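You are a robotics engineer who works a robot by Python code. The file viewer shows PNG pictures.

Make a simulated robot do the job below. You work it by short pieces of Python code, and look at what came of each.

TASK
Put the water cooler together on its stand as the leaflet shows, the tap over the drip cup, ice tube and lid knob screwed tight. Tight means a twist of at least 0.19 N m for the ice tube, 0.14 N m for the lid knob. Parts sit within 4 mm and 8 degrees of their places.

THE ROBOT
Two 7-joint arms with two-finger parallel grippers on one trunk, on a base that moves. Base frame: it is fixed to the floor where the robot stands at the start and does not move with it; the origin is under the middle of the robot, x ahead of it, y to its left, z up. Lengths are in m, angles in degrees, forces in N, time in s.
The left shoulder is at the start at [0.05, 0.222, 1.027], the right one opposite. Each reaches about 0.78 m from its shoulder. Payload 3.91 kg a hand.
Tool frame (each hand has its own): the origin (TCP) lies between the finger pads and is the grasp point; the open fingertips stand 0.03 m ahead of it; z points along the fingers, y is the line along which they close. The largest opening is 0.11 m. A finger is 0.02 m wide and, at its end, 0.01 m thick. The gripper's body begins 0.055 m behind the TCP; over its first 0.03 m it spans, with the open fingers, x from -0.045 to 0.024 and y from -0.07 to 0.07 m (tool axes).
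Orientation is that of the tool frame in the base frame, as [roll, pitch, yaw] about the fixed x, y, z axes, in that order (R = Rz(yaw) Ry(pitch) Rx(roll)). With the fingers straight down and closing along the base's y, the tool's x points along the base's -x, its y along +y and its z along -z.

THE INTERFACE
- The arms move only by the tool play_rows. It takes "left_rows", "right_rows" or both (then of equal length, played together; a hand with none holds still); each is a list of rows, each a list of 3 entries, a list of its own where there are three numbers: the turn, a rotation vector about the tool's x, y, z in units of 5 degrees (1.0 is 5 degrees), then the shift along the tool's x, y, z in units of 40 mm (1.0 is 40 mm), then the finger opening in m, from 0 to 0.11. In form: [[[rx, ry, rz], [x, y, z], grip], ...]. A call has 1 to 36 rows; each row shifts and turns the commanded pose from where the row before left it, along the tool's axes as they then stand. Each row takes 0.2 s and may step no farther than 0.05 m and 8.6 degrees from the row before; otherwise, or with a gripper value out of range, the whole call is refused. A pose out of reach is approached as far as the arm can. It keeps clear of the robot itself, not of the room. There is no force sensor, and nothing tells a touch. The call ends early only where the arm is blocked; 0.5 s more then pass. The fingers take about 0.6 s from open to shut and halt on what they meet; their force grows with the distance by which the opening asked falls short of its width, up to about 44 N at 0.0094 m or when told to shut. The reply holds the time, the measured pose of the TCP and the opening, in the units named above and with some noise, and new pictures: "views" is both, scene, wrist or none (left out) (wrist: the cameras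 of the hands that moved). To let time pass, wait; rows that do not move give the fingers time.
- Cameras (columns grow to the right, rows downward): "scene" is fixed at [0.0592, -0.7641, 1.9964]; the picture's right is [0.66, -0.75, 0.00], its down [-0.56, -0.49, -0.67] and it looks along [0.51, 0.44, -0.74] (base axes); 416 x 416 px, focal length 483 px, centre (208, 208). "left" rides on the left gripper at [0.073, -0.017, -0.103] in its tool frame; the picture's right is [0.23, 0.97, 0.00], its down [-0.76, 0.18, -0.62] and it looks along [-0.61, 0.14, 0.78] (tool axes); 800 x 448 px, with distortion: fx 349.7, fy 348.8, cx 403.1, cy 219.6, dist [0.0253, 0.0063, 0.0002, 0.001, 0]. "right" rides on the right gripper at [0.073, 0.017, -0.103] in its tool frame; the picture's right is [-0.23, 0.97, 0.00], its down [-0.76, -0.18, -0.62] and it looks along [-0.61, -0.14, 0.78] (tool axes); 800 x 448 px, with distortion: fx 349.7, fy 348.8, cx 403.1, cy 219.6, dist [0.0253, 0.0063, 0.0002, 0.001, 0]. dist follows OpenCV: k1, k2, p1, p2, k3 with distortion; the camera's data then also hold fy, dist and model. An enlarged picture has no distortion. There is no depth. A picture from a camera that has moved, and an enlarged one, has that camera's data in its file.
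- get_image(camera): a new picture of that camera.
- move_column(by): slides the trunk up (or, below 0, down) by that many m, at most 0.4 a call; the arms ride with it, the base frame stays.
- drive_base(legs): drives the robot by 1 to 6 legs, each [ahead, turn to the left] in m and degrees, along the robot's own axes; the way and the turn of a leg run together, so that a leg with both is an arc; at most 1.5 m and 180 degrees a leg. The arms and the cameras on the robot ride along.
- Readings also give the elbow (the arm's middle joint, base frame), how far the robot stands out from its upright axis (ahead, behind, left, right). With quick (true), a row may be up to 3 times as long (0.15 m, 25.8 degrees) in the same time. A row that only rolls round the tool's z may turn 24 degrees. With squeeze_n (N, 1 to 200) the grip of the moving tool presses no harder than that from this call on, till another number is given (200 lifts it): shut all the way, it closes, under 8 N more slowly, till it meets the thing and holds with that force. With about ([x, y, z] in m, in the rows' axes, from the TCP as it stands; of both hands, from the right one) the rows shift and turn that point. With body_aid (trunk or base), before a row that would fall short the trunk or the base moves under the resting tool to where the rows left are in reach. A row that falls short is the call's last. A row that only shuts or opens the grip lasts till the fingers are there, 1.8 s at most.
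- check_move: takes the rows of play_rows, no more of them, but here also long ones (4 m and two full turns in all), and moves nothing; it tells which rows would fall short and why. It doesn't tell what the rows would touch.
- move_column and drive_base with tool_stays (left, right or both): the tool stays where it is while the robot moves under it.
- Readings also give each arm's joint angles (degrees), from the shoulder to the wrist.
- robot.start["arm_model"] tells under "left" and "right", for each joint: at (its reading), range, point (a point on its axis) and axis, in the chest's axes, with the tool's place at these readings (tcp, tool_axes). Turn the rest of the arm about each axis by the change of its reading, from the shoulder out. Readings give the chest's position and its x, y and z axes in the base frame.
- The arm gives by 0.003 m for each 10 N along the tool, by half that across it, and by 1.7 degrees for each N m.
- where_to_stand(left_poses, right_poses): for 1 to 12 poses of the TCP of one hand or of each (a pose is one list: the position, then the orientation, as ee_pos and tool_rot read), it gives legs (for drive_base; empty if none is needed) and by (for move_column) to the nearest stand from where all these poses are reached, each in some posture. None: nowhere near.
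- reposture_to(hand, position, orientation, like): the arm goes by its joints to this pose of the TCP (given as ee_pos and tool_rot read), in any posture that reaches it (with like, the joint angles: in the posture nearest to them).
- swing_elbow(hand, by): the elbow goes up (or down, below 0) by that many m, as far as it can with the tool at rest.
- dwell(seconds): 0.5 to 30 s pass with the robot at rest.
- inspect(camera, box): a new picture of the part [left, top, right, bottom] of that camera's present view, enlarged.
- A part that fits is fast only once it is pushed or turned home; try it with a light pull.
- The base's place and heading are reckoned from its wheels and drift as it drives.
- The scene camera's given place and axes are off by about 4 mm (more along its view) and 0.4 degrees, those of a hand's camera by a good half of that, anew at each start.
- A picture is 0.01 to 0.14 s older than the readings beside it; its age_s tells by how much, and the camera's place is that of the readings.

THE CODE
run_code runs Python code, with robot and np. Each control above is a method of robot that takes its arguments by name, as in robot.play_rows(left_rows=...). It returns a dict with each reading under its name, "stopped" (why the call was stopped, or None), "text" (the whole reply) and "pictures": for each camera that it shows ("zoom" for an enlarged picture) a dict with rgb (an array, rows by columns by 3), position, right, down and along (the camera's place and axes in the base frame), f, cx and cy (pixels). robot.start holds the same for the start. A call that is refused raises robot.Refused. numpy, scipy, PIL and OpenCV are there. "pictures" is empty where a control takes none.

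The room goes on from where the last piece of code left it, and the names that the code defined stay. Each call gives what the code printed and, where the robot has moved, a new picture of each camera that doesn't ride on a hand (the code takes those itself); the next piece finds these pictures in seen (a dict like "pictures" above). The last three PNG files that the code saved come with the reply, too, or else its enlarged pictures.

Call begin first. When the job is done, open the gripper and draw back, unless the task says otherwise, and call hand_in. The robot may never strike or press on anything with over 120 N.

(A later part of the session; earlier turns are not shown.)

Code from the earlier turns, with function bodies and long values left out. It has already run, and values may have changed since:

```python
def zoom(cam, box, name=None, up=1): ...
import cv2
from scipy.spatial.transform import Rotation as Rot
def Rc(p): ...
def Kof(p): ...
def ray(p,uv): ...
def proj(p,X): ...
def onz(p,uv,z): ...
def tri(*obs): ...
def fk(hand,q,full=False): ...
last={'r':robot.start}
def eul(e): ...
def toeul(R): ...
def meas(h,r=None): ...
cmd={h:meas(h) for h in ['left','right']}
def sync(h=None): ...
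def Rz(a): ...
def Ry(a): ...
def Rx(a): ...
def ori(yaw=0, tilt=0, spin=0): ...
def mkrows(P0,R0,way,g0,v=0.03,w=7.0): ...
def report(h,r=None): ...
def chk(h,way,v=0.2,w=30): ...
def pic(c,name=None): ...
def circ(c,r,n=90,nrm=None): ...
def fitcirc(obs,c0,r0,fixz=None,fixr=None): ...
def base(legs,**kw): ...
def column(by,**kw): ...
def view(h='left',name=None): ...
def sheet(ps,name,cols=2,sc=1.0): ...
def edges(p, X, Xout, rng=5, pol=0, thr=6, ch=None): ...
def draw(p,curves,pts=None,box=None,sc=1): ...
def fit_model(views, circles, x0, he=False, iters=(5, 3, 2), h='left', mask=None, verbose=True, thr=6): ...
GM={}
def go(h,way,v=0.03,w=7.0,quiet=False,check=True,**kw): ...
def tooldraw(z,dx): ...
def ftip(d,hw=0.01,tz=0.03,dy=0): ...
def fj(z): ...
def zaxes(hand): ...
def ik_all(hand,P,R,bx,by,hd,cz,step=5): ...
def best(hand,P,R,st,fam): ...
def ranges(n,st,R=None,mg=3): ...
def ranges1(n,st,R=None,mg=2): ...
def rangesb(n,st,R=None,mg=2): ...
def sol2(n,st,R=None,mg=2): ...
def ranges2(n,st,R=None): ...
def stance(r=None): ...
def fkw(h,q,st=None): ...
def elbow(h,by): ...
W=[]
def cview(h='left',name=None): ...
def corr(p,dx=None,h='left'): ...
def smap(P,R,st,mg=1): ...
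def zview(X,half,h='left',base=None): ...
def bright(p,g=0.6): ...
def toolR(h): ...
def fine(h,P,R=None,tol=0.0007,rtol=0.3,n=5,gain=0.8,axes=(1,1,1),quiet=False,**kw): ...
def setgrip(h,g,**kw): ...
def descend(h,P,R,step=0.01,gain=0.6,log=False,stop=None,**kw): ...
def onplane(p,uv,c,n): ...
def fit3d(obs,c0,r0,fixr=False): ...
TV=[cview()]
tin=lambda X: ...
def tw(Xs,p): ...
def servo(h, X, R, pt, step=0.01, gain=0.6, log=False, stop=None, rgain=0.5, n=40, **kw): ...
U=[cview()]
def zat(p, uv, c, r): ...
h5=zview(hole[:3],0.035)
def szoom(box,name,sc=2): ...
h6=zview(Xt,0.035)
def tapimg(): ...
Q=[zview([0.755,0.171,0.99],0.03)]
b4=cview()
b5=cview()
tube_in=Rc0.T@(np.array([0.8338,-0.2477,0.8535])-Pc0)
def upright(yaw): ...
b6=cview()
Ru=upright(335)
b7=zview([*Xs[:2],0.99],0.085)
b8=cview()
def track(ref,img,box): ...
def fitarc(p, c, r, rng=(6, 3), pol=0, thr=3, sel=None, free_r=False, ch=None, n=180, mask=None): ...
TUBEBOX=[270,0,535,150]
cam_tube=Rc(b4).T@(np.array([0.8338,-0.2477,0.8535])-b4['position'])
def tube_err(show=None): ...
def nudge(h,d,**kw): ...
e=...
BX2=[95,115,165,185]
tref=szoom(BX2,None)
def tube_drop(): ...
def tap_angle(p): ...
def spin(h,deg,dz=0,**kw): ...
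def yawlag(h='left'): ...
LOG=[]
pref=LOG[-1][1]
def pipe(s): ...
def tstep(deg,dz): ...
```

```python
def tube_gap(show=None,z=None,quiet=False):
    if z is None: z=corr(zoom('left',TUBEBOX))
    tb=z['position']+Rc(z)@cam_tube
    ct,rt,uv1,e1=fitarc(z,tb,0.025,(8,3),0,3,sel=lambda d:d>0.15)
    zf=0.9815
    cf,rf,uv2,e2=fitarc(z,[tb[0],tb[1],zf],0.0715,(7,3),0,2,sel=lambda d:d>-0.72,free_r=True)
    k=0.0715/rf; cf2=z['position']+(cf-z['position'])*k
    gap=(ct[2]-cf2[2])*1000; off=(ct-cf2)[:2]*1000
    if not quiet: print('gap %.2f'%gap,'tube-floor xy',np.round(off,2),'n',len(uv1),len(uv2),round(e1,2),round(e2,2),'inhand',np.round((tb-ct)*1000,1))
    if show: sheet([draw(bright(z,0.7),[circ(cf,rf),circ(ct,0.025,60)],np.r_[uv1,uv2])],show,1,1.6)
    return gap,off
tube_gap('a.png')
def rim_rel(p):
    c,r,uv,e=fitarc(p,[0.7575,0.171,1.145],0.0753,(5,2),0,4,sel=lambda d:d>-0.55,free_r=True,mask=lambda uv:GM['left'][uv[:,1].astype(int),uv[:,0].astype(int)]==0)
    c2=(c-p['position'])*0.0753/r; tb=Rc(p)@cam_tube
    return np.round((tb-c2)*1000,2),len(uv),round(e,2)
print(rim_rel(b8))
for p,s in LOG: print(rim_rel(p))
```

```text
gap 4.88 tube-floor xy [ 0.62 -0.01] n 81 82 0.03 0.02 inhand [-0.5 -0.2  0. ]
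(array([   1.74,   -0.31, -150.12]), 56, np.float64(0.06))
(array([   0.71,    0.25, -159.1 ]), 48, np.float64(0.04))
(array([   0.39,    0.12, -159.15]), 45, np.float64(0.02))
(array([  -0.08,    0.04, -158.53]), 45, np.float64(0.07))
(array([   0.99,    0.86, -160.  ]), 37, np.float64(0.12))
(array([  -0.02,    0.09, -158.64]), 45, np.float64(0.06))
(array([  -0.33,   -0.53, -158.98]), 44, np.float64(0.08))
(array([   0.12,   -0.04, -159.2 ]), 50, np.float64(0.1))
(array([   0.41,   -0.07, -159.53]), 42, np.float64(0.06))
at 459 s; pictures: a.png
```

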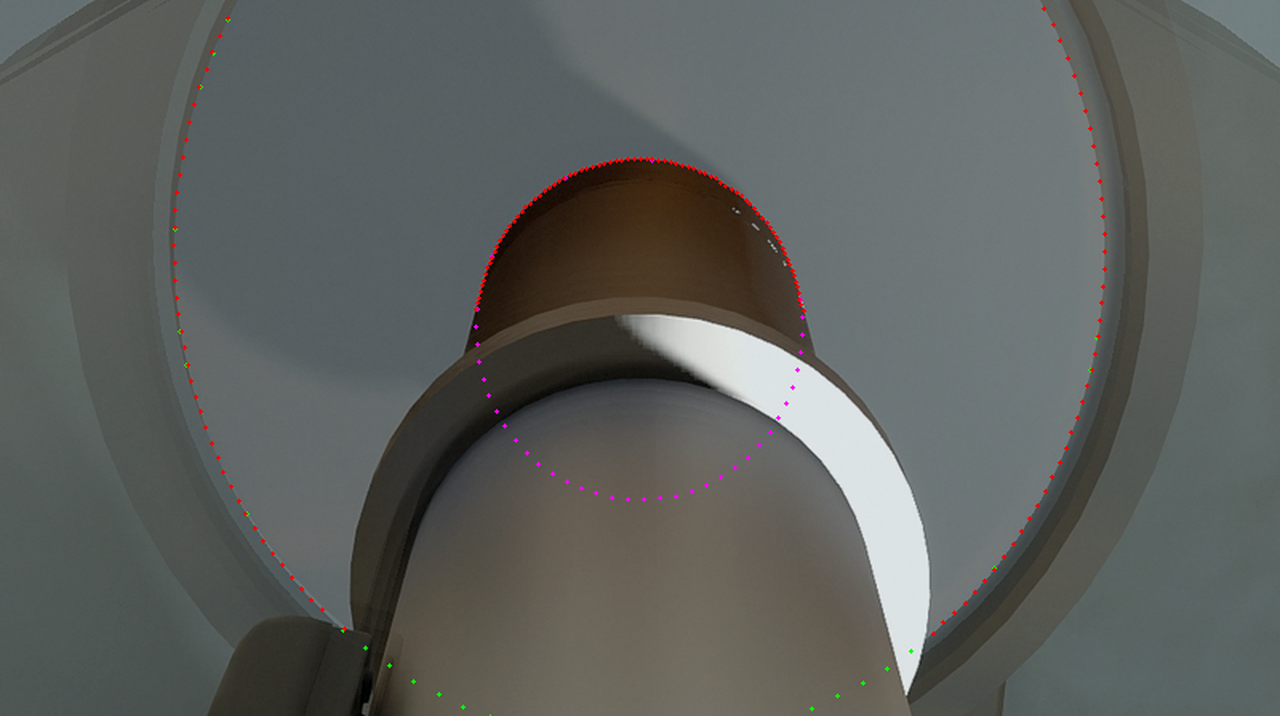

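```python
def pipe(s):
    t,sc=track(pref['rgb'][235:290,90:135],s['rgb'][235:290,90:135],[11,11,30,43]); return np.round(t,1),round(float(sc),2)
def tstep(deg,dz):
    spin('left',deg,dz); s=szoom(BX2,None); P,R=meas('left'); p=corr(pic('left')); g,off=tube_gap(quiet=True)
    LOG.append((p,s)); pt_,ps_=pipe(s)
    print('yaw %.0f gap %.2f'%((toeul(R)[2]+180)%360,g),np.round(off,1),'lag %.1f'%((P[2]-cmd['left'][0][2])*1000),'rotlag',np.round(yawlag(),2),'pipe',pt_,ps_,'q7',last['r']['left_joint angles'][6]); return g,pt_,ps_
print([pipe(l[1]) for l in LOG[4:]])
for i in range(6):
    g,pt_,ps_=tstep(-21,-0.0001)
    if (ps_>0.8 and np.abs(pt_).max()>3) or last['r']['left_joint angles'][6]<-148: break
sheet([bright(LOG[k][0],0.7) for k in (-5,-3,-1)]+[LOG[-1][1]],'a.png')
```

```text
[(array([-0.,  0.]), 1.0), (array([-0.3,  0.3]), 0.98), (array([-0.5,  0.3]), 0.97), (array([-0.,  0.]), 0.89)]
yaw 144 gap 4.76 [ 0.6 -0.2] lag 4.2 rotlag [ 0.1 -0.2 -0. ] pipe [-0.3 -0.1] 0.88 q7 -49.7
yaw 123 gap 4.73 [ 0.5 -0.4] lag 4.2 rotlag [-0.03 -0.14  0.1 ] pipe [-2.9 -1.4] 0.9 q7 -70.7
yaw 102 gap 4.70 [ 0.3 -0.5] lag 3.0 rotlag [ 0.  -0.   0.2] pipe [-4.1 -2.6] 0.89 q7 -91.3
at 462 s; pictures: scene, a.png
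```

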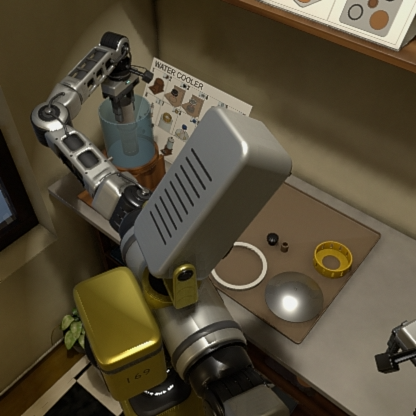

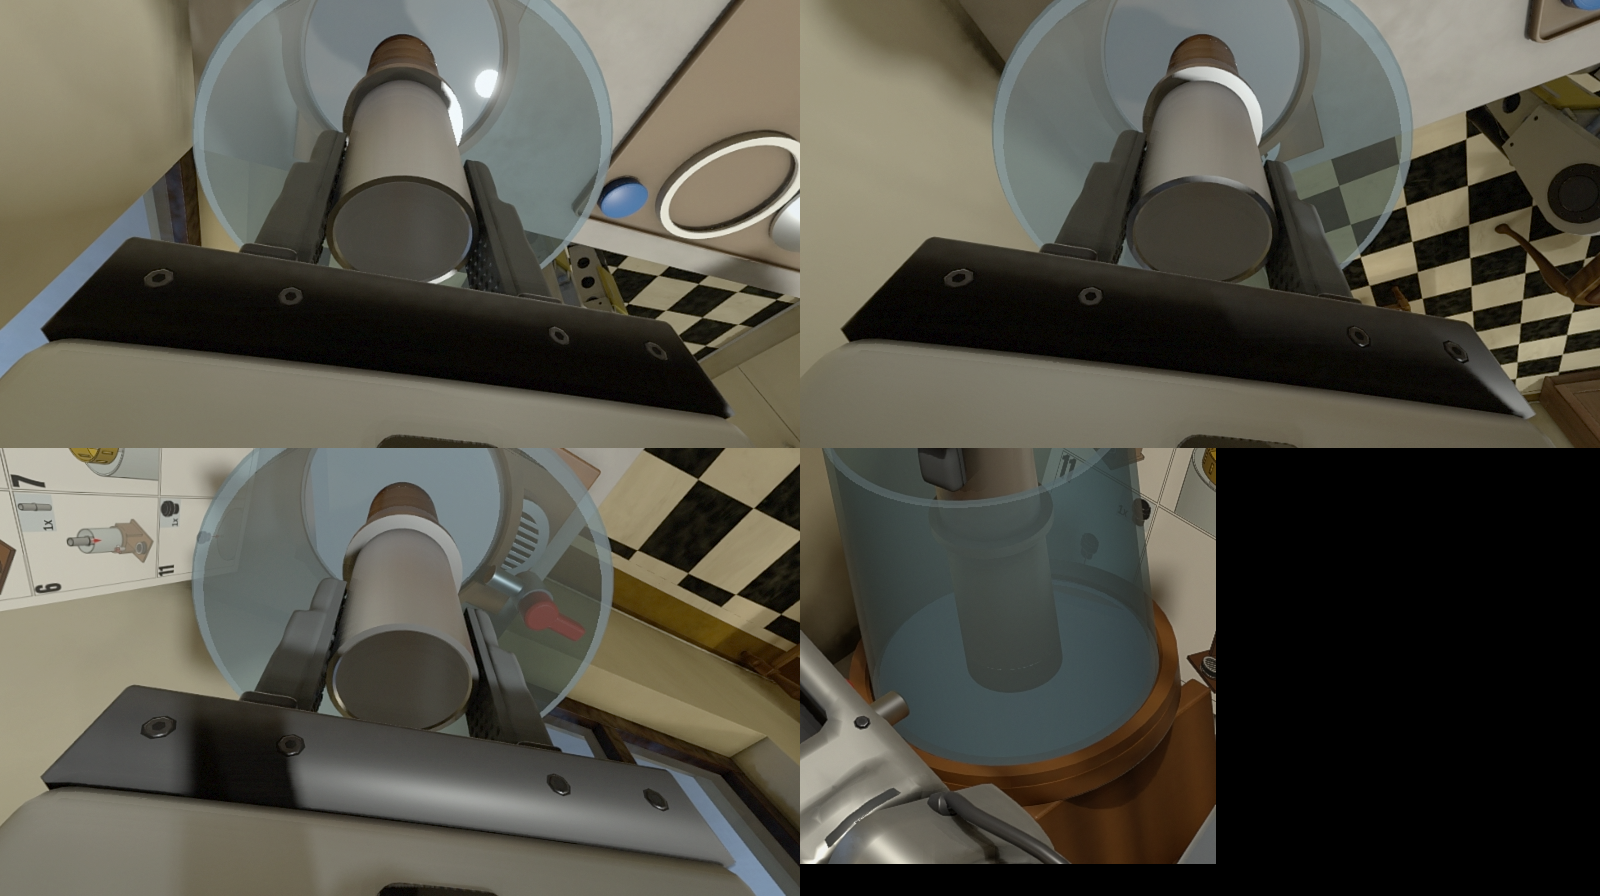

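```python
def tap_dir(p,uv_hub,uv_tip=None):
    c,r,uv,e=fitarc(p,[0.7575,0.171,1.145],0.0753,(5,2),0,4,sel=lambda d:d>-0.55,mask=lambda uv:GM['left'][uv[:,1].astype(int),uv[:,0].astype(int)]==0)
    hb=onz(p,uv_hub,1.0375); print('tank',c[:2],'hub',hb[:2],'dir %.1f'%(np.degrees(np.arctan2(*(hb-c)[[1,0]]))%360),'r',np.linalg.norm((hb-c)[:2]))
tap_dir(LOG[3][0],(231,124)); tap_dir(LOG[4][0],(269,175)); tap_dir(LOG[-1][0],(541,168))
ims=[bright(l[1],0.7)['rgb'][180:340,60:400] for l in (LOG[0],LOG[4],LOG[7],LOG[-1])]
sheet(ims,'a.png',2,2.3)
```

```text
tank [0.7577 0.1722] hub [0.6446 0.1735] dir 179.3 r 0.11310158709440468
tank [0.7573 0.1702] hub [0.6433 0.1726] dir 178.8 r 0.11399389079071112
tank [0.7578 0.1702] hub [0.6463 0.174 ] dir 178.0 r 0.1115891736982487
at 462 s; pictures: a.png
```

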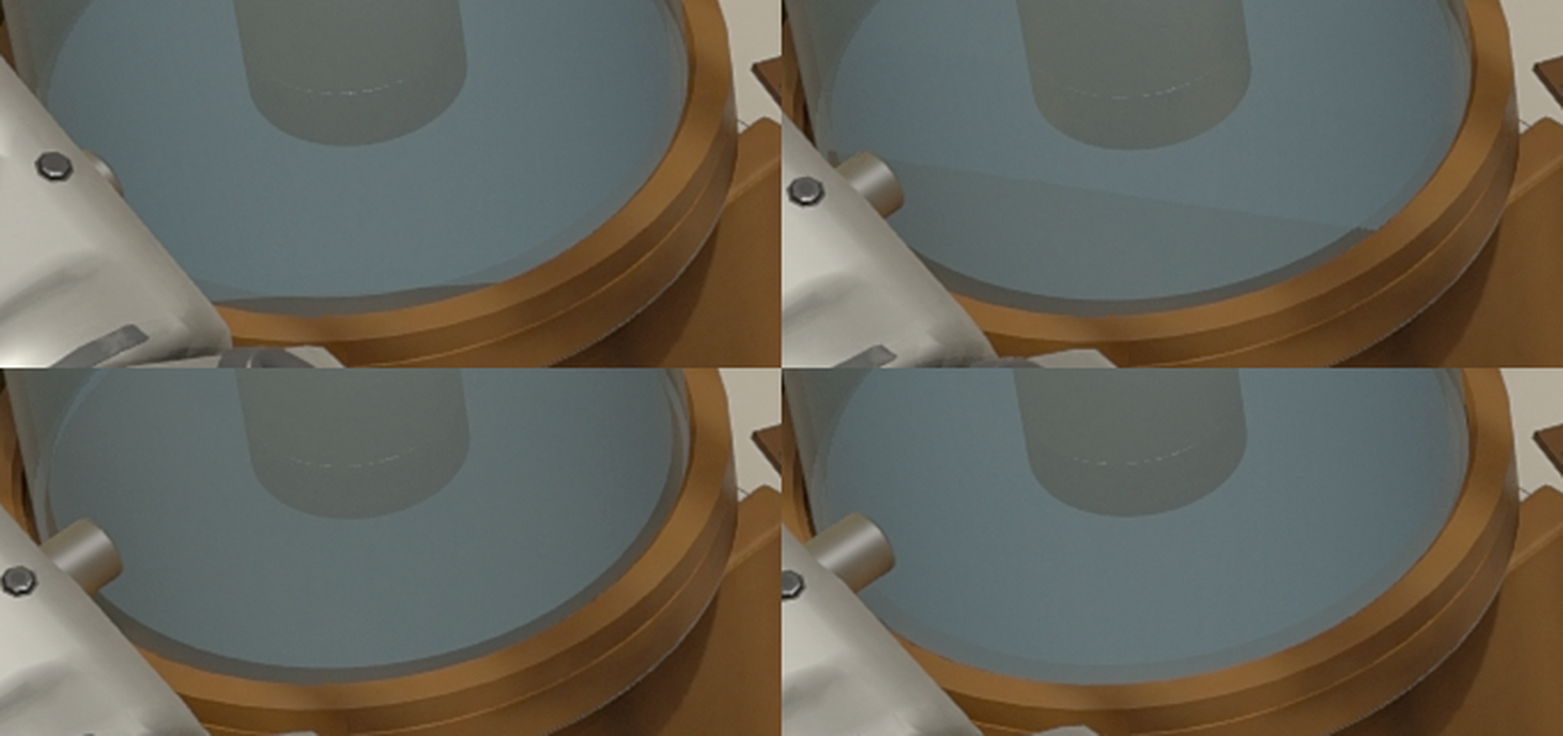

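```python
for i in range(3):
    g,pt_,ps_=tstep(-20,-0.0001)
    if (ps_>0.8 and np.abs(pt_).max()>9) or last['r']['left_joint angles'][6]<-148: break
report('left')
sheet([bright(LOG[k][0],0.7) for k in (-3,-2,-1)]+[LOG[-1][1]],'a.png')
```

```text
yaw 82 gap 4.57 [ 0.1 -0.6] lag 2.9 rotlag [-0.01 -0.1   0.1 ] pipe [-4.  -2.6] 0.89 q7 -111.4
yaw 62 gap 4.51 [-0.1 -0.6] lag 2.5 rotlag [-0.14 -0.04  0.1 ] pipe [-4.  -2.3] 0.9 q7 -131.3
yaw 42 gap 4.39 [-0.3 -0.5] lag 2.7 rotlag [-0.  -0.   0.2] pipe [-4.  -2.3] 0.9 q7 -151.0
left pos [0.7575 0.1709 1.1553] rot [179.7, 0.4, -138.0] dP(mm) [-0.1 -0.9  2.7] dR [-0.  -0.   0.2] w 0.0496 q [61.9, 113.8, -56.4, 74.7, -81.7, 99.8, -151.0] elb [0.486, 0.0862, 1.2939] chest [0.3312, -0.3918, 1.2325] t 466.0
at 466 s; pictures: scene, a.png
```

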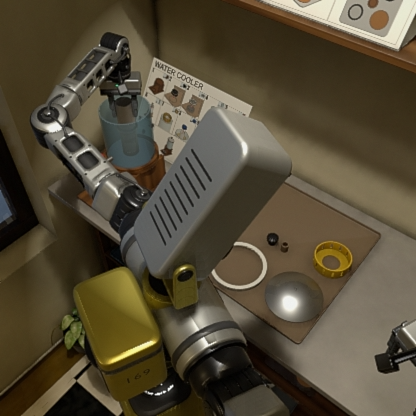

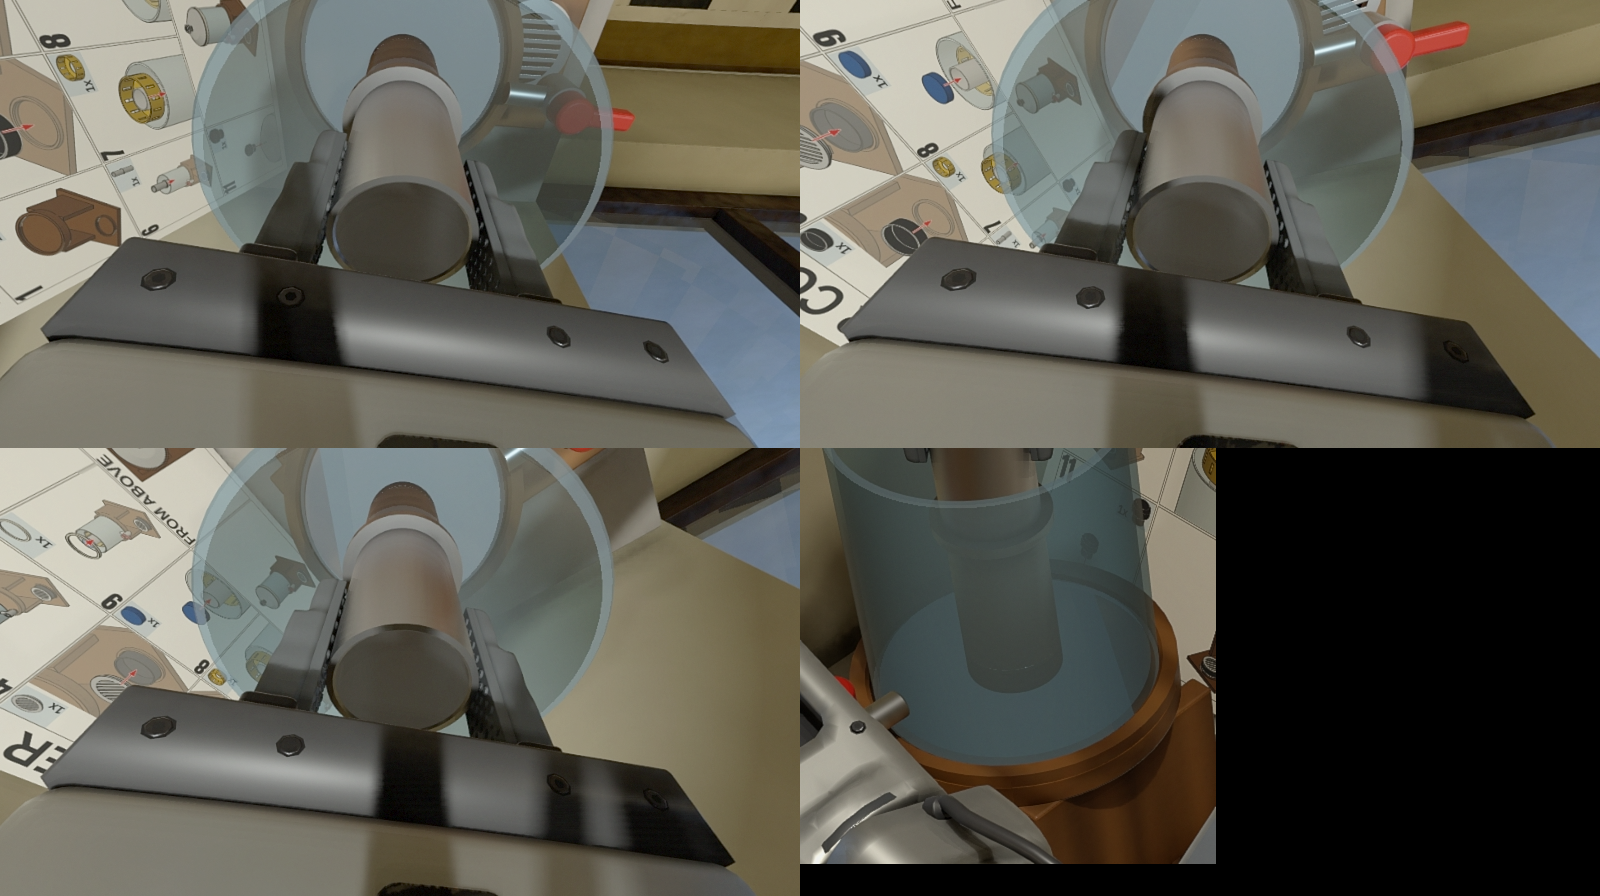

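```python
R_tc=np.mean([p['R'].T@Rc(p) for p in (b4,b5,b6,b7,h5,h6,Q[0],Q[2])],0); u_,s_,vt_=np.linalg.svd(R_tc); R_tc=u_@vt_
t_tc=np.mean([p['R'].T@(p['position']-p['P']) for p in W+TV+U+[b4,b5,b6,b7,h5,h6,Q[0],Q[2]]],0); print(t_tc)
def floor_rel(z=None):
    if z is None: z=corr(zoom('left',TUBEBOX))
    cf,rf,uv2,e2=fitarc(z,[0.7575,0.171,0.9815],0.0715,(9,4,3),0,2,sel=lambda d:d>-0.72,free_r=True)
    v=(cf-z['position'])*0.0715/rf
    return t_tc+R_tc@(Rc(z).T@v), z['position']+v, e2   # floor centre in the tool frame, in the world
print('gripped',floor_rel()[0]*1000, 'tube foot',(t_tc+R_tc@cam_tube)*1000)
gap_last=4.39
nudge('left',[0,0,0.002]); setgrip('left',0.068)
data=[]
for i in range(8):
    if i: spin('left',42)
    last['r']=robot.dwell(seconds=0.5)
    ft,fw,e2=floor_rel(); yaw=(toeul(meas('left')[1])[2]+180)%360; data.append((yaw,ft)); print(round(yaw),np.round(ft*1000,2),fw,round(e2,2),np.round(yawlag(),2),last['r']['left_elbow'])
s5=szoom(BX2,'b.png'); p=cview(name='a.png')
```

```text
[ 0.0756 -0.0184 -0.1012]
gripped [  1.3052  -0.7697 173.8971] tube foot [  1.0285  -0.7165 169.5102]
grip 0.0681 [0.7583, 0.1702, 1.1556] [179.6, 0.5, -138.1]
42 [  1.82  -0.1  173.99] [0.7571 0.1714 0.9822] 0.03 [0.15 0.13 0.2 ] [0.4857, 0.0859, 1.2924]
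84 [  1.64  -1.61 174.04] [0.7575 0.1711 0.9821] 0.04 [0.03 0.3  0.1 ] [0.4876, 0.0887, 1.2965]
126 [  1.64  -1.37 173.91] [0.7566 0.1716 0.9828] 0.03 [0.36 0.01 0.2 ] [0.4869, 0.0849, 1.3009]
168 [  1.62  -0.68 174.35] [0.7579 0.1712 0.9817] 0.03 [0.16 0.27 0.1 ] [0.491, 0.0827, 1.3057]
210 [  1.05  -0.86 175.06] [0.7563 0.1712 0.9827] 0.03 [0.35 0.2  0.3 ] [0.4895, 0.0834, 1.3133]
252 [  1.36  -2.76 174.75] [0.7574 0.1715 0.9817] 0.03 [0.12 0.38 0.1 ] [0.4905, 0.0822, 1.3188]
294 [  2.73  -1.76 174.56] [0.7576 0.1717 0.9828] 0.04 [0.01 0.22 0.4 ] [0.4828, 0.0766, 1.3268]
336 [  3.65  -1.7  174.65] [0.7567 0.1702 0.9828] 0.04 [-0.09  0.04  0.2 ] [0.4878, 0.0758, 1.3381]
at 484 s; pictures: scene, b.png, a.png
```

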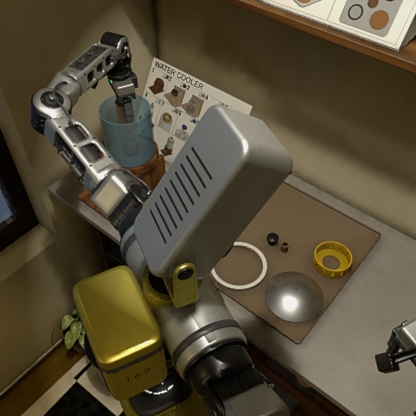

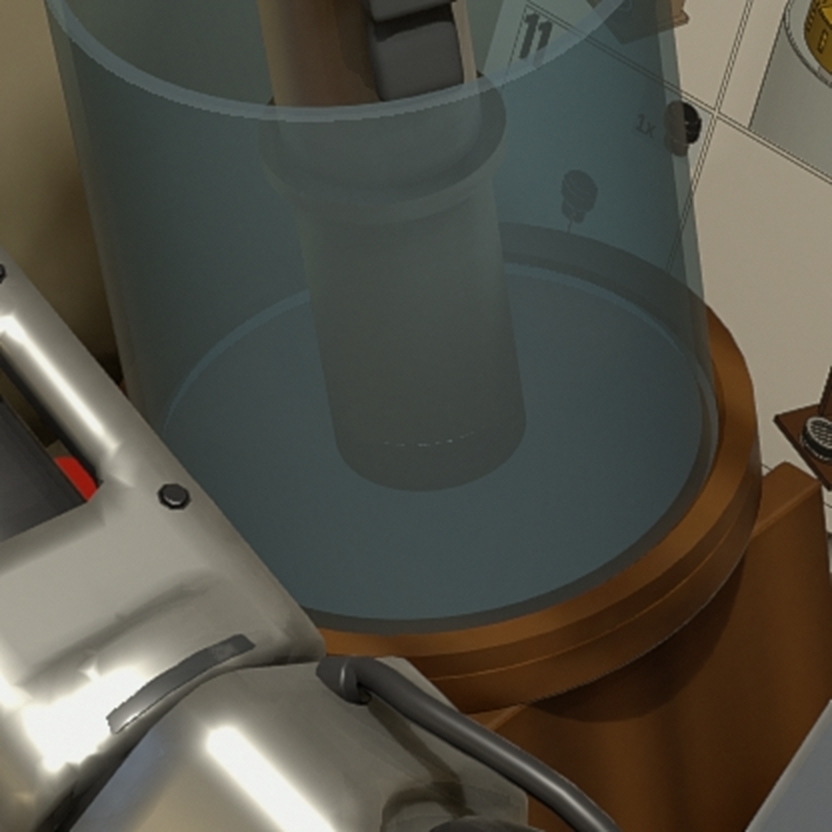

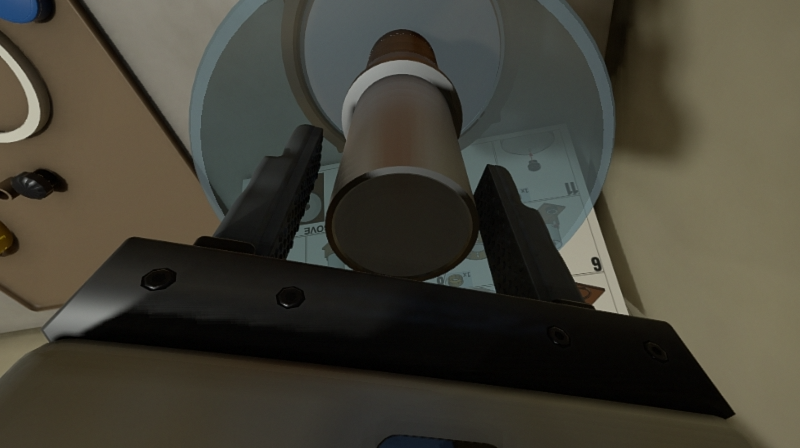

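```python
def top_rel(p,z0=1.170):
    m=lambda uv:(uv[:,1]<243+(uv[:,0]-222)*49/323-4)
    c,r,uv,e=fitarc(p,[*(p['position']+Rc(p)@R_tc.T@(np.array([0.001,0,0])-t_tc))[:2],z0],0.025,(9,4,2),0,3,free_r=True,mask=m)
    v=(c-p['position'])*0.025/r
    return t_tc+R_tc@(Rc(p).T@v),uv,e,c,r
TOPBOX=[310,150,500,295]
def top_rel(show=None):
    z=corr(zoom('left',TOPBOX)); c0=z['position']+Rc(z)@R_tc.T@(np.array([0.001,0,-0.015])-t_tc)
    best=None
    for dx_ in (-0.002,0,0.002):
        c1=c0+Rc(z)@R_tc.T@np.array([dx_,0,0])
        c,r,uv,e=fitarc(z,c1,0.0228,(7,4,3),0,2,free_r=True,sel=lambda d:d>-0.6)
        if best is None or e/len(uv)<best[3]/len(best[2]): best=(c,r,uv,e)
    c,r,uv,e=best
    if show: sheet([draw(bright(z,0.6),[circ(c,r)],uv)],show,1,1.5)
    return z,c,r,e
z,c,r,e=top_rel('a.png'); print(c,r,e)
```

```text
[0.7569 0.1716 1.1725] 0.023166402601364978 0.057507573386106
at 484 s; pictures: a.png
```

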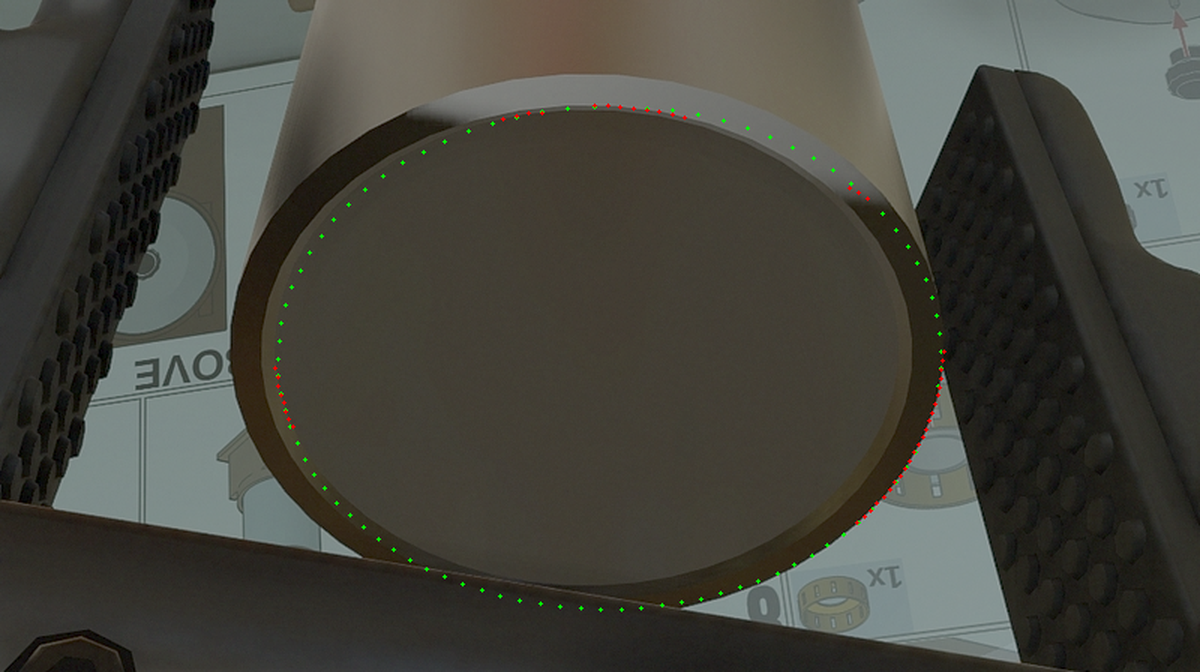

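```python
def rim_tool(p=None,z0=1.145,r0=0.0753):
    if p is None: p=corr(pic('left'))
    c,r,uv,e=fitarc(p,[0.7575,0.171,z0],r0,(7,3,2),0,4,sel=lambda d:d>-0.55,free_r=True,mask=lambda uv:GM['left'][uv[:,1].astype(int),uv[:,0].astype(int)]==0)
    v=(c-p['position'])*r0/r
    return t_tc+R_tc@(Rc(p).T@v)
print(np.round(np.array([rim_tool(l[0]) for l in LOG])*1000,1))
print('now',rim_tool()*1000,floor_rel()[0]*1000)
```

```text
[[ 0.3 -0.7 10.4]
 [ 0.4 -0.8 10.4]
 [ 0.4 -0.8 10.2]
 [ 0.4 -0.8 10. ]
 [ 0.4 -0.8 10.1]
 [-0.3 -0.3  9.8]
 [-0.  -0.2 10.3]
 [ 0.1 -0.3 10.4]
 [ 0.3 -0.8  9.6]
 [-0.2  0.9 12. ]
 [ 0.4 -0.7  9.7]
 [ 0.3 -0.8  9.6]
 [ 0.4 -0.7  9.6]
 [ 0.5 -0.8  9.8]]
now [ 2.3361  0.7706 13.8552] [  3.6586  -1.7279 174.6957]
at 484 s; pictures: 888_zoom.png
```

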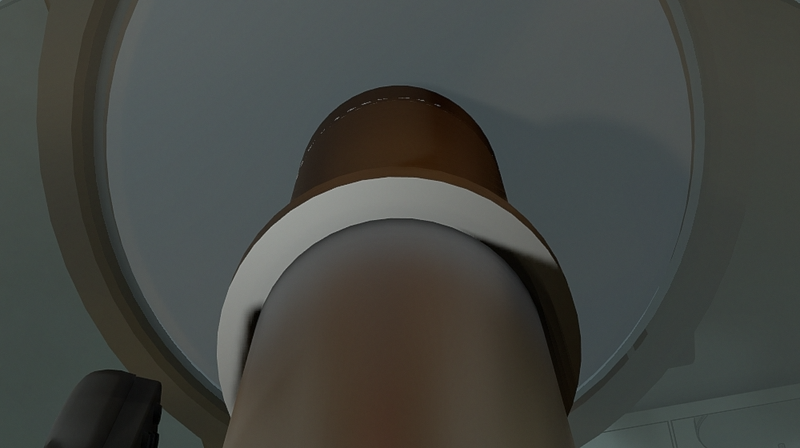

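```python
def t2w(p,X): return p['position']+(np.atleast_2d(X)-t_tc)@R_tc@Rc(p).T
def rim_tool(ft,p=None,r0=0.0753,show=None):
    if p is None: p=corr(pic('left'))
    best=None
    for ox in (-0.0012,0,0.0012):
        for oy in (-0.001,0,0.001):
            c0=t2w(p,ft+[-0.001+ox,0.0003+oy,-0.164])[0]
            c,r,uv,e=fitarc(p,c0,r0,(2.5,2),0,4,sel=lambda d:d>-0.55,mask=lambda uv:GM['left'][uv[:,1].astype(int),uv[:,0].astype(int)]==0)
            X=onz(p,uv,c[2]); n=np.sum(np.abs(np.hypot(X[:,0]-c[0],X[:,1]-c[1])-r0)<0.0003)
            if best is None or n>best[0]: best=(n,c,uv)
    n,c,uv=best
    if show: sheet([draw(bright(p,0.7),[circ(c,r0)],uv,box=[160,0,650,300],sc=2)],show,1)
    return t_tc+R_tc@(Rc(p).T@(c-p['position'])),n
def recentre(n=3,tol=0.0006):
    for i in range(n):
        last['r']=robot.dwell(seconds=0.5); ft=floor_rel()[0]; rt,k=rim_tool(ft)
        e=(rt-[0.0006,-0.0009,0])*[1,1,0]; tilt=((ft-rt)-[0.001,-0.0002,0])[:2]/0.164
        print('rim',np.round(rt*1000,1),k,'floor',np.round(ft*1000,1),'tilt deg',np.round(np.degrees(tilt),2))
        if np.linalg.norm(e)<tol and np.abs(tilt).max()<0.005: break
        R=cmd['left'][1]; dR=Rot.from_rotvec([-tilt[1]*0.6,tilt[0]*0.6,0]).as_matrix()
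        go('left',[(cmd['left'][0]+R@e*0.9,R@dR)],quiet=True,check=False)
    return ft
ft=recentre()
rim_tool(ft,show='a.png')
```

```text
rim [ 3.1 -1.5 10.6] 46 floor [  3.7  -1.7 174.6] tilt deg [-0.15  0.02]
rim [ 0.4 -0.5  9.7] 48 floor [  1.   -0.7 173.7] tilt deg [-0.13  0.01]
at 486 s; pictures: scene, a.png
```

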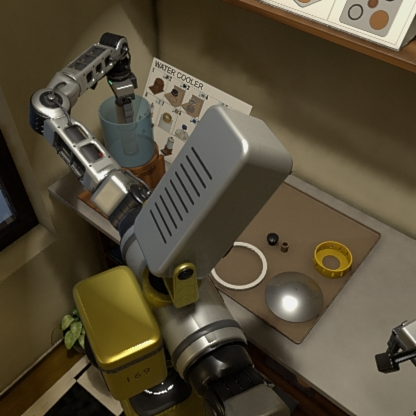

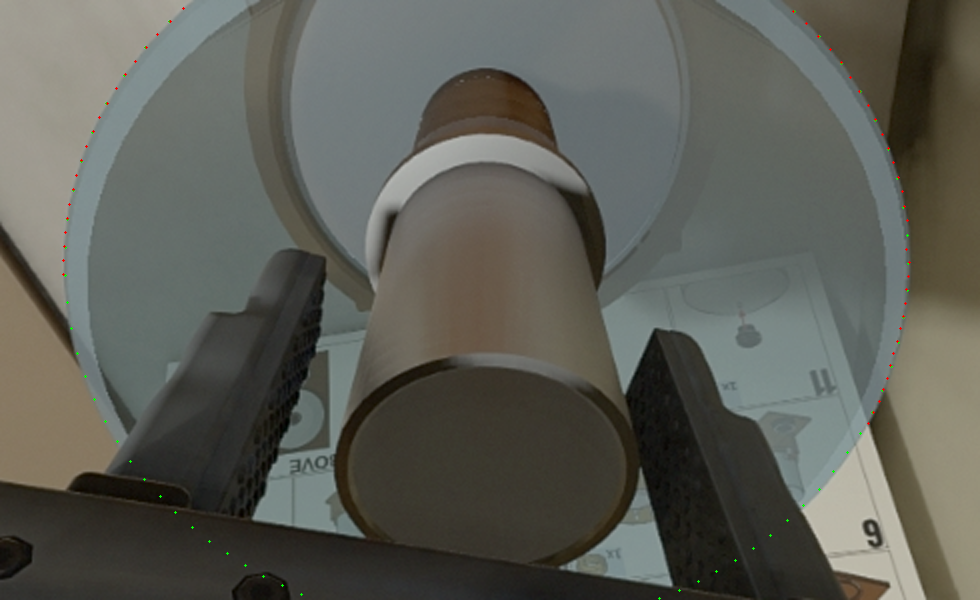

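```python
r=robot.swing_elbow(hand='left',by=-0.03); last['r']=r
ft=recentre()
setgrip('left',0.056); setgrip('left',0.0)
nudge('left',[0,0,-0.0028]); last['r']=robot.dwell(seconds=0.5)
foot_z=floor_rel()[0][2]*1000-gap_last; print('foot z',foot_z)
PS=[]
def tstep(deg,dz,**kw):
    spin('left',deg,dz,**kw); s=szoom(BX2,None); P,R=meas('left'); p=corr(pic('left')); ft=floor_rel()[0]*1000; g=ft[2]-foot_z
    LOG.append((p,s)); pt_,ps_=pipe(s)
    print('yaw %.0f gap %.2f'%((toeul(R)[2]+180)%360,g),np.round(ft[:2],1),'lag %.1f'%((P[2]-cmd['left'][0][2])*1000),'rotlag',np.round(yawlag(),2),'pipe',pt_,ps_,'q7',last['r']['left_joint angles'][6]); return g,pt_,ps_
g,p0,ps0=tstep(0,0)
def stroke(step,pitch=0.0014,thr=3.5,gmin=0.6):
    global gap_last
    g,p0,ps0=tstep(0,0); prev=p0; pp=ps0
    while last['r']['left_joint angles'][6]-step>-156:
        g,pt_,ps_=tstep(-step,-pitch*step/360); gap_last=g
        if ps_>0.8 and pp>0.8 and np.abs(pt_-prev).max()>thr: print('tank moved'); return False
        if ps_<0.7: print('pipe lost'); return False
        if g<gmin: print('near seat'); return False
        prev,pp=pt_,ps_
    return True
stroke(16)
sheet([bright(LOG[-1][0],0.7),LOG[-1][1]],'a.png')
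```

```text
rim [ 0.5 -0.5  9.6] 49 floor [  1.   -0.7 173.6] tilt deg [-0.16  0.02]
grip 0.0561 [0.7564, 0.1724, 1.1548] [179.8, 0.3, 156.0]
grip 0.0491 [0.7565, 0.1726, 1.1548] [179.9, 0.3, 156.0]
foot z 169.2671441716684
yaw 336 gap 4.37 [ 1.  -0.9] lag 3.0 rotlag [-0.15  0.17  0.2 ] pipe [-3.6 -1.6] 0.88 q7 141.8
yaw 336 gap 4.37 [ 1.  -0.9] lag 3.0 rotlag [-0.15  0.17  0.2 ] pipe [-3.6 -1.6] 0.87 q7 141.8
yaw 320 gap 4.28 [ 0.9 -0.9] lag 3.0 rotlag [-0.03  0.14  0.2 ] pipe [-3.7 -1.5] 0.89 q7 126.0
yaw 304 gap 4.22 [ 0.9 -0.9] lag 3.0 rotlag [-0.04  0.22  0.5 ] pipe [-3.6 -1.7] 0.87 q7 110.1
yaw 288 gap -5.60 [ 4.3 -4. ] lag 3.0 rotlag [0.05 0.13 0.5 ] pipe [-4.8 -1.4] 0.89 q7 94.4
near seat
at 493 s; pictures: scene, a.png
```

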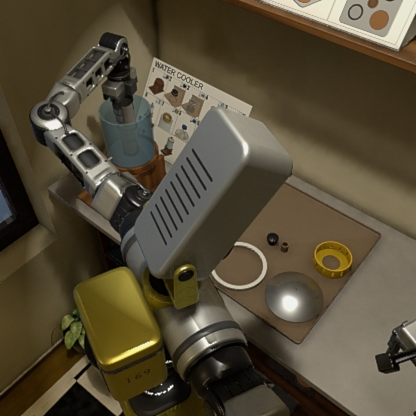

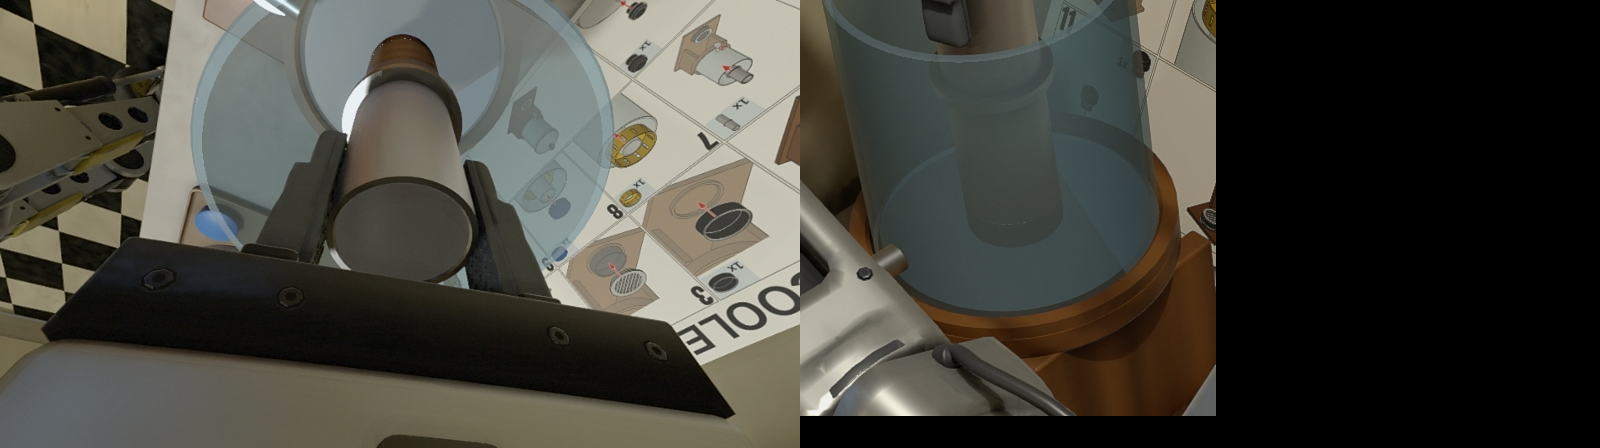

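```python
FT=np.array([0.0009,-0.0009,0.1735])
def floor_rel(z=None,wide=False):
    global FT
    if z is None: z=corr(zoom('left',TUBEBOX))
    best=None
    offs=[(0,0)] if not wide else [(a,b) for a in (-.002,0,.002) for b in (-.002,0,.002)]
    for ox,oy in offs:
        c0=t2w(z,FT+[ox,oy,0])[0]
        cf,rf,uv2,e2=fitarc(z,c0,0.0715,(4.5,3),0,1.5,sel=lambda d:d>-0.72,free_r=True)
        X=onz(z,uv2,cf[2]); n=np.sum(np.abs(np.hypot(X[:,0]-cf[0],X[:,1]-cf[1])-rf)<0.00012)-abs(rf-0.0715)*2e4
        if best is None or n>best[0]: best=(n,cf,rf,e2)
    n,cf,rf,e2=best
    v=(cf-z['position'])*0.0715/rf; ft=t_tc+R_tc@(Rc(z).T@v)
    if abs(ft[2]-FT[2])<0.0025: FT=ft
    return ft, z['position']+v, e2
print(floor_rel())
stroke(16)
sheet([bright(LOG[-1][0],0.7),LOG[-1][1]],'a.png')
```

```text
(array([ 0.0009, -0.0009,  0.1734]), array([0.7555, 0.1688, 0.9825]), np.float64(0.024943120933568208))
yaw 288 gap 4.13 [ 1.  -0.9] lag 3.0 rotlag [0.02 0.23 0.3 ] pipe [-4.8 -1.4] 0.89 q7 94.2
yaw 272 gap 4.07 [ 1.  -0.9] lag 3.9 rotlag [0.19 0.12 0.3 ] pipe [-5.3 -1.2] 0.88 q7 78.4
yaw 256 gap 3.99 [ 0.9 -0.9] lag 3.4 rotlag [0.24 0.16 0.3 ] pipe [-6.7 -1.8] 0.88 q7 62.3
yaw 240 gap 3.96 [ 0.9 -0.9] lag 3.4 rotlag [ 0.22 -0.    0.3 ] pipe [-8.3 -2.4] 0.87 q7 46.2
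yaw 224 gap 3.86 [ 1.1 -0.9] lag 3.4 rotlag [ 0.21 -0.06  0.6 ] pipe [-8.5 -2.3] 0.89 q7 30.4
yaw 208 gap 3.82 [ 1.2 -0.9] lag 3.4 rotlag [ 0.14 -0.03  0.5 ] pipe [-9.6 -2.4] 0.87 q7 14.7
yaw 192 gap 3.76 [ 1.4 -1. ] lag 3.9 rotlag [0.11 0.03 0.4 ] pipe [-11.   -2.5] 0.87 q7 -1.4
yaw 176 gap 3.67 [ 1.4 -0.9] lag 4.0 rotlag [ 0.31 -0.01  0.4 ] pipe [-11.   -2.5] 0.87 q7 -17.3
yaw 160 gap 3.62 [ 1.5 -0.9] lag 4.0 rotlag [ 0.2  -0.06 -0.  ] pipe [-11.   -2.5] 0.87 q7 -33.3
yaw 144 gap 3.48 [ 1.5 -0.9] lag 4.0 rotlag [ 0.09 -0.06  0.2 ] pipe [-11.   -2.5] 0.91 q7 -49.4
yaw 128 gap 3.50 [ 1.6 -0.9] lag 4.2 rotlag [-0.07 -0.06  0.2 ] pipe [-11.   -2.9] 0.91 q7 -65.4
yaw 112 gap 3.38 [ 1.7 -0.9] lag 3.9 rotlag [ 0.14 -0.06  0.3 ] pipe [-11.   -3.6] 0.9 q7 -81.0
yaw 96 gap 3.34 [ 1.7 -0.9] lag 4.0 rotlag [ 0.03 -0.21  0.6 ] pipe [-11.   -4.2] 0.91 q7 -96.5
yaw 80 gap 3.25 [ 1.9 -0.9] lag 4.0 rotlag [ 0.19 -0.14  0.4 ] pipe [-11.   -4.4] 0.86 q7 -112.7
yaw 64 gap 3.16 [ 1.8 -0.9] lag 3.9 rotlag [ 0.14 -0.41  0.2 ] pipe [-11.   -4.4] 0.87 q7 -128.8
yaw 48 gap 3.12 [ 1.9 -1. ] lag 3.3 rotlag [ 0.15 -0.15  0.4 ] pipe [-11.   -4.2] 0.9 q7 -144.4
at 507 s; pictures: scene, a.png
```

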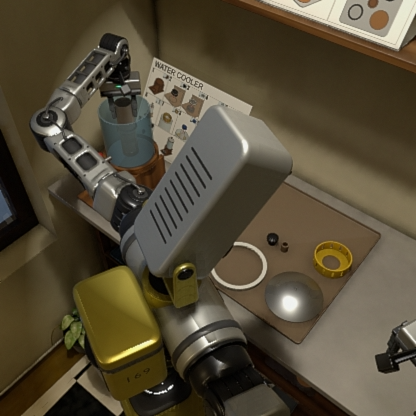

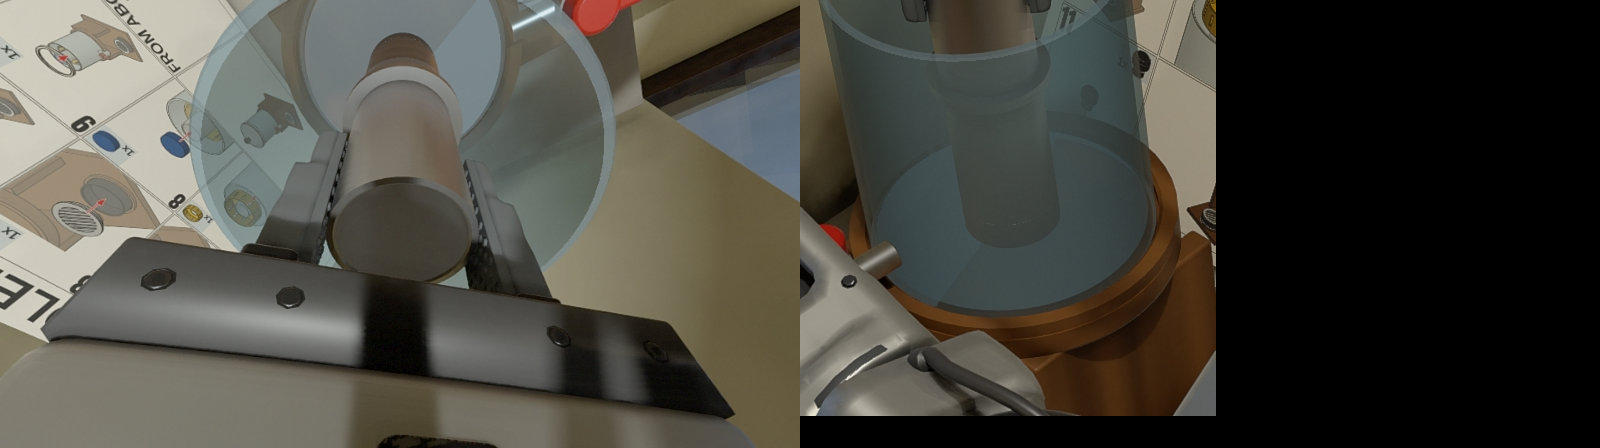

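```python
def pipe(s):
    t,sc=track(pref['rgb'][220:300,70:140],s['rgb'][220:300,70:140],[31,26,50,58]); return np.round(t,1),round(float(sc),2)
print(pipe(LOG[-1][1]))
def rewind(n=7,deg=41,log=True):
    nudge('left',[0,0,0.0028]); setgrip('left',0.068); D_=[]
    for i in range(n+1):
        if i: spin('left',deg)
        last['r']=robot.dwell(seconds=0.5)
        ft,fw,e2=floor_rel(wide=True); rt,k=rim_tool(ft); yaw=(toeul(cmd['left'][1])[2]+180)%360; D_.append([yaw,*(ft*1000),*(rt*1000)])
        if log: print(round(yaw),np.round(ft*1000,1),np.round(rt*1000,1),k,fw)
    D_=np.array(D_); out=[]
    for cols in ((1,2),(4,5)):
        A=[];b=[]
        for row in D_:
            M=ori(row[0]).T[:2,:2]; A+=list(np.c_[np.eye(2),M]); b+=list(row[list(cols)])
        x,res,_,_=np.linalg.lstsq(np.array(A),np.array(b),rcond=None); print('axis in tool',np.round(x[:2],2),'world offset',np.round(x[2:],2),'rms',np.sqrt(res/len(b))); out.append(x)
    return out
ax2=rewind()
tap_dir(LOG[-3][0],(572,111)) 
sheet([bright(LOG[-3][0],0.7),bright(LOG[-4][0],0.7)],'a.png')
```

```text
(array([-11.3,  -4.2]), 0.9)
grip 0.0676 [0.7551, 0.1717, 1.1551] [179.3, 0.3, -131.9]
48 [  1.4  -2.1 173.7] [ 0.8 -0.6  9.7] 44 [0.7562 0.171  0.9818]
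89 [  1.4  -1.3 173.7] [ 0.4 -0.8  9.7] 41 [0.7551 0.1725 0.9817]
130 [  2.6  -2.3 173.8] [ 1.1 -0.8  9.8] 46 [0.7562 0.171  0.9816]
Traceback (most recent call last):
  File "code115", line 19, in <module>
    ax2=rewind()
  File "code115", line 10, in rewind
    ft,fw,e2=floor_rel(wide=True); rt,k=rim_tool(ft); yaw=(toeul(cmd['left'][1])[2]+180)%360; D_.append([yaw,*(ft*1000),*(rt*1000)])
                                        ~~~~~~~~^^^^
  File "code112", line 10, in rim_tool
    X=onz(p,uv,c[2]); n=np.sum(np.abs(np.hypot(X[:,0]-c[0],X[:,1]-c[1])-r0)<0.0003)
                                               ~^^^^^
IndexError: too many indices for array: array is 1-dimensional, but 2 were indexed
at 517 s; pictures: scene, 1001_zoom.png, 1005_zoom.png, 1009_zoom.png
```

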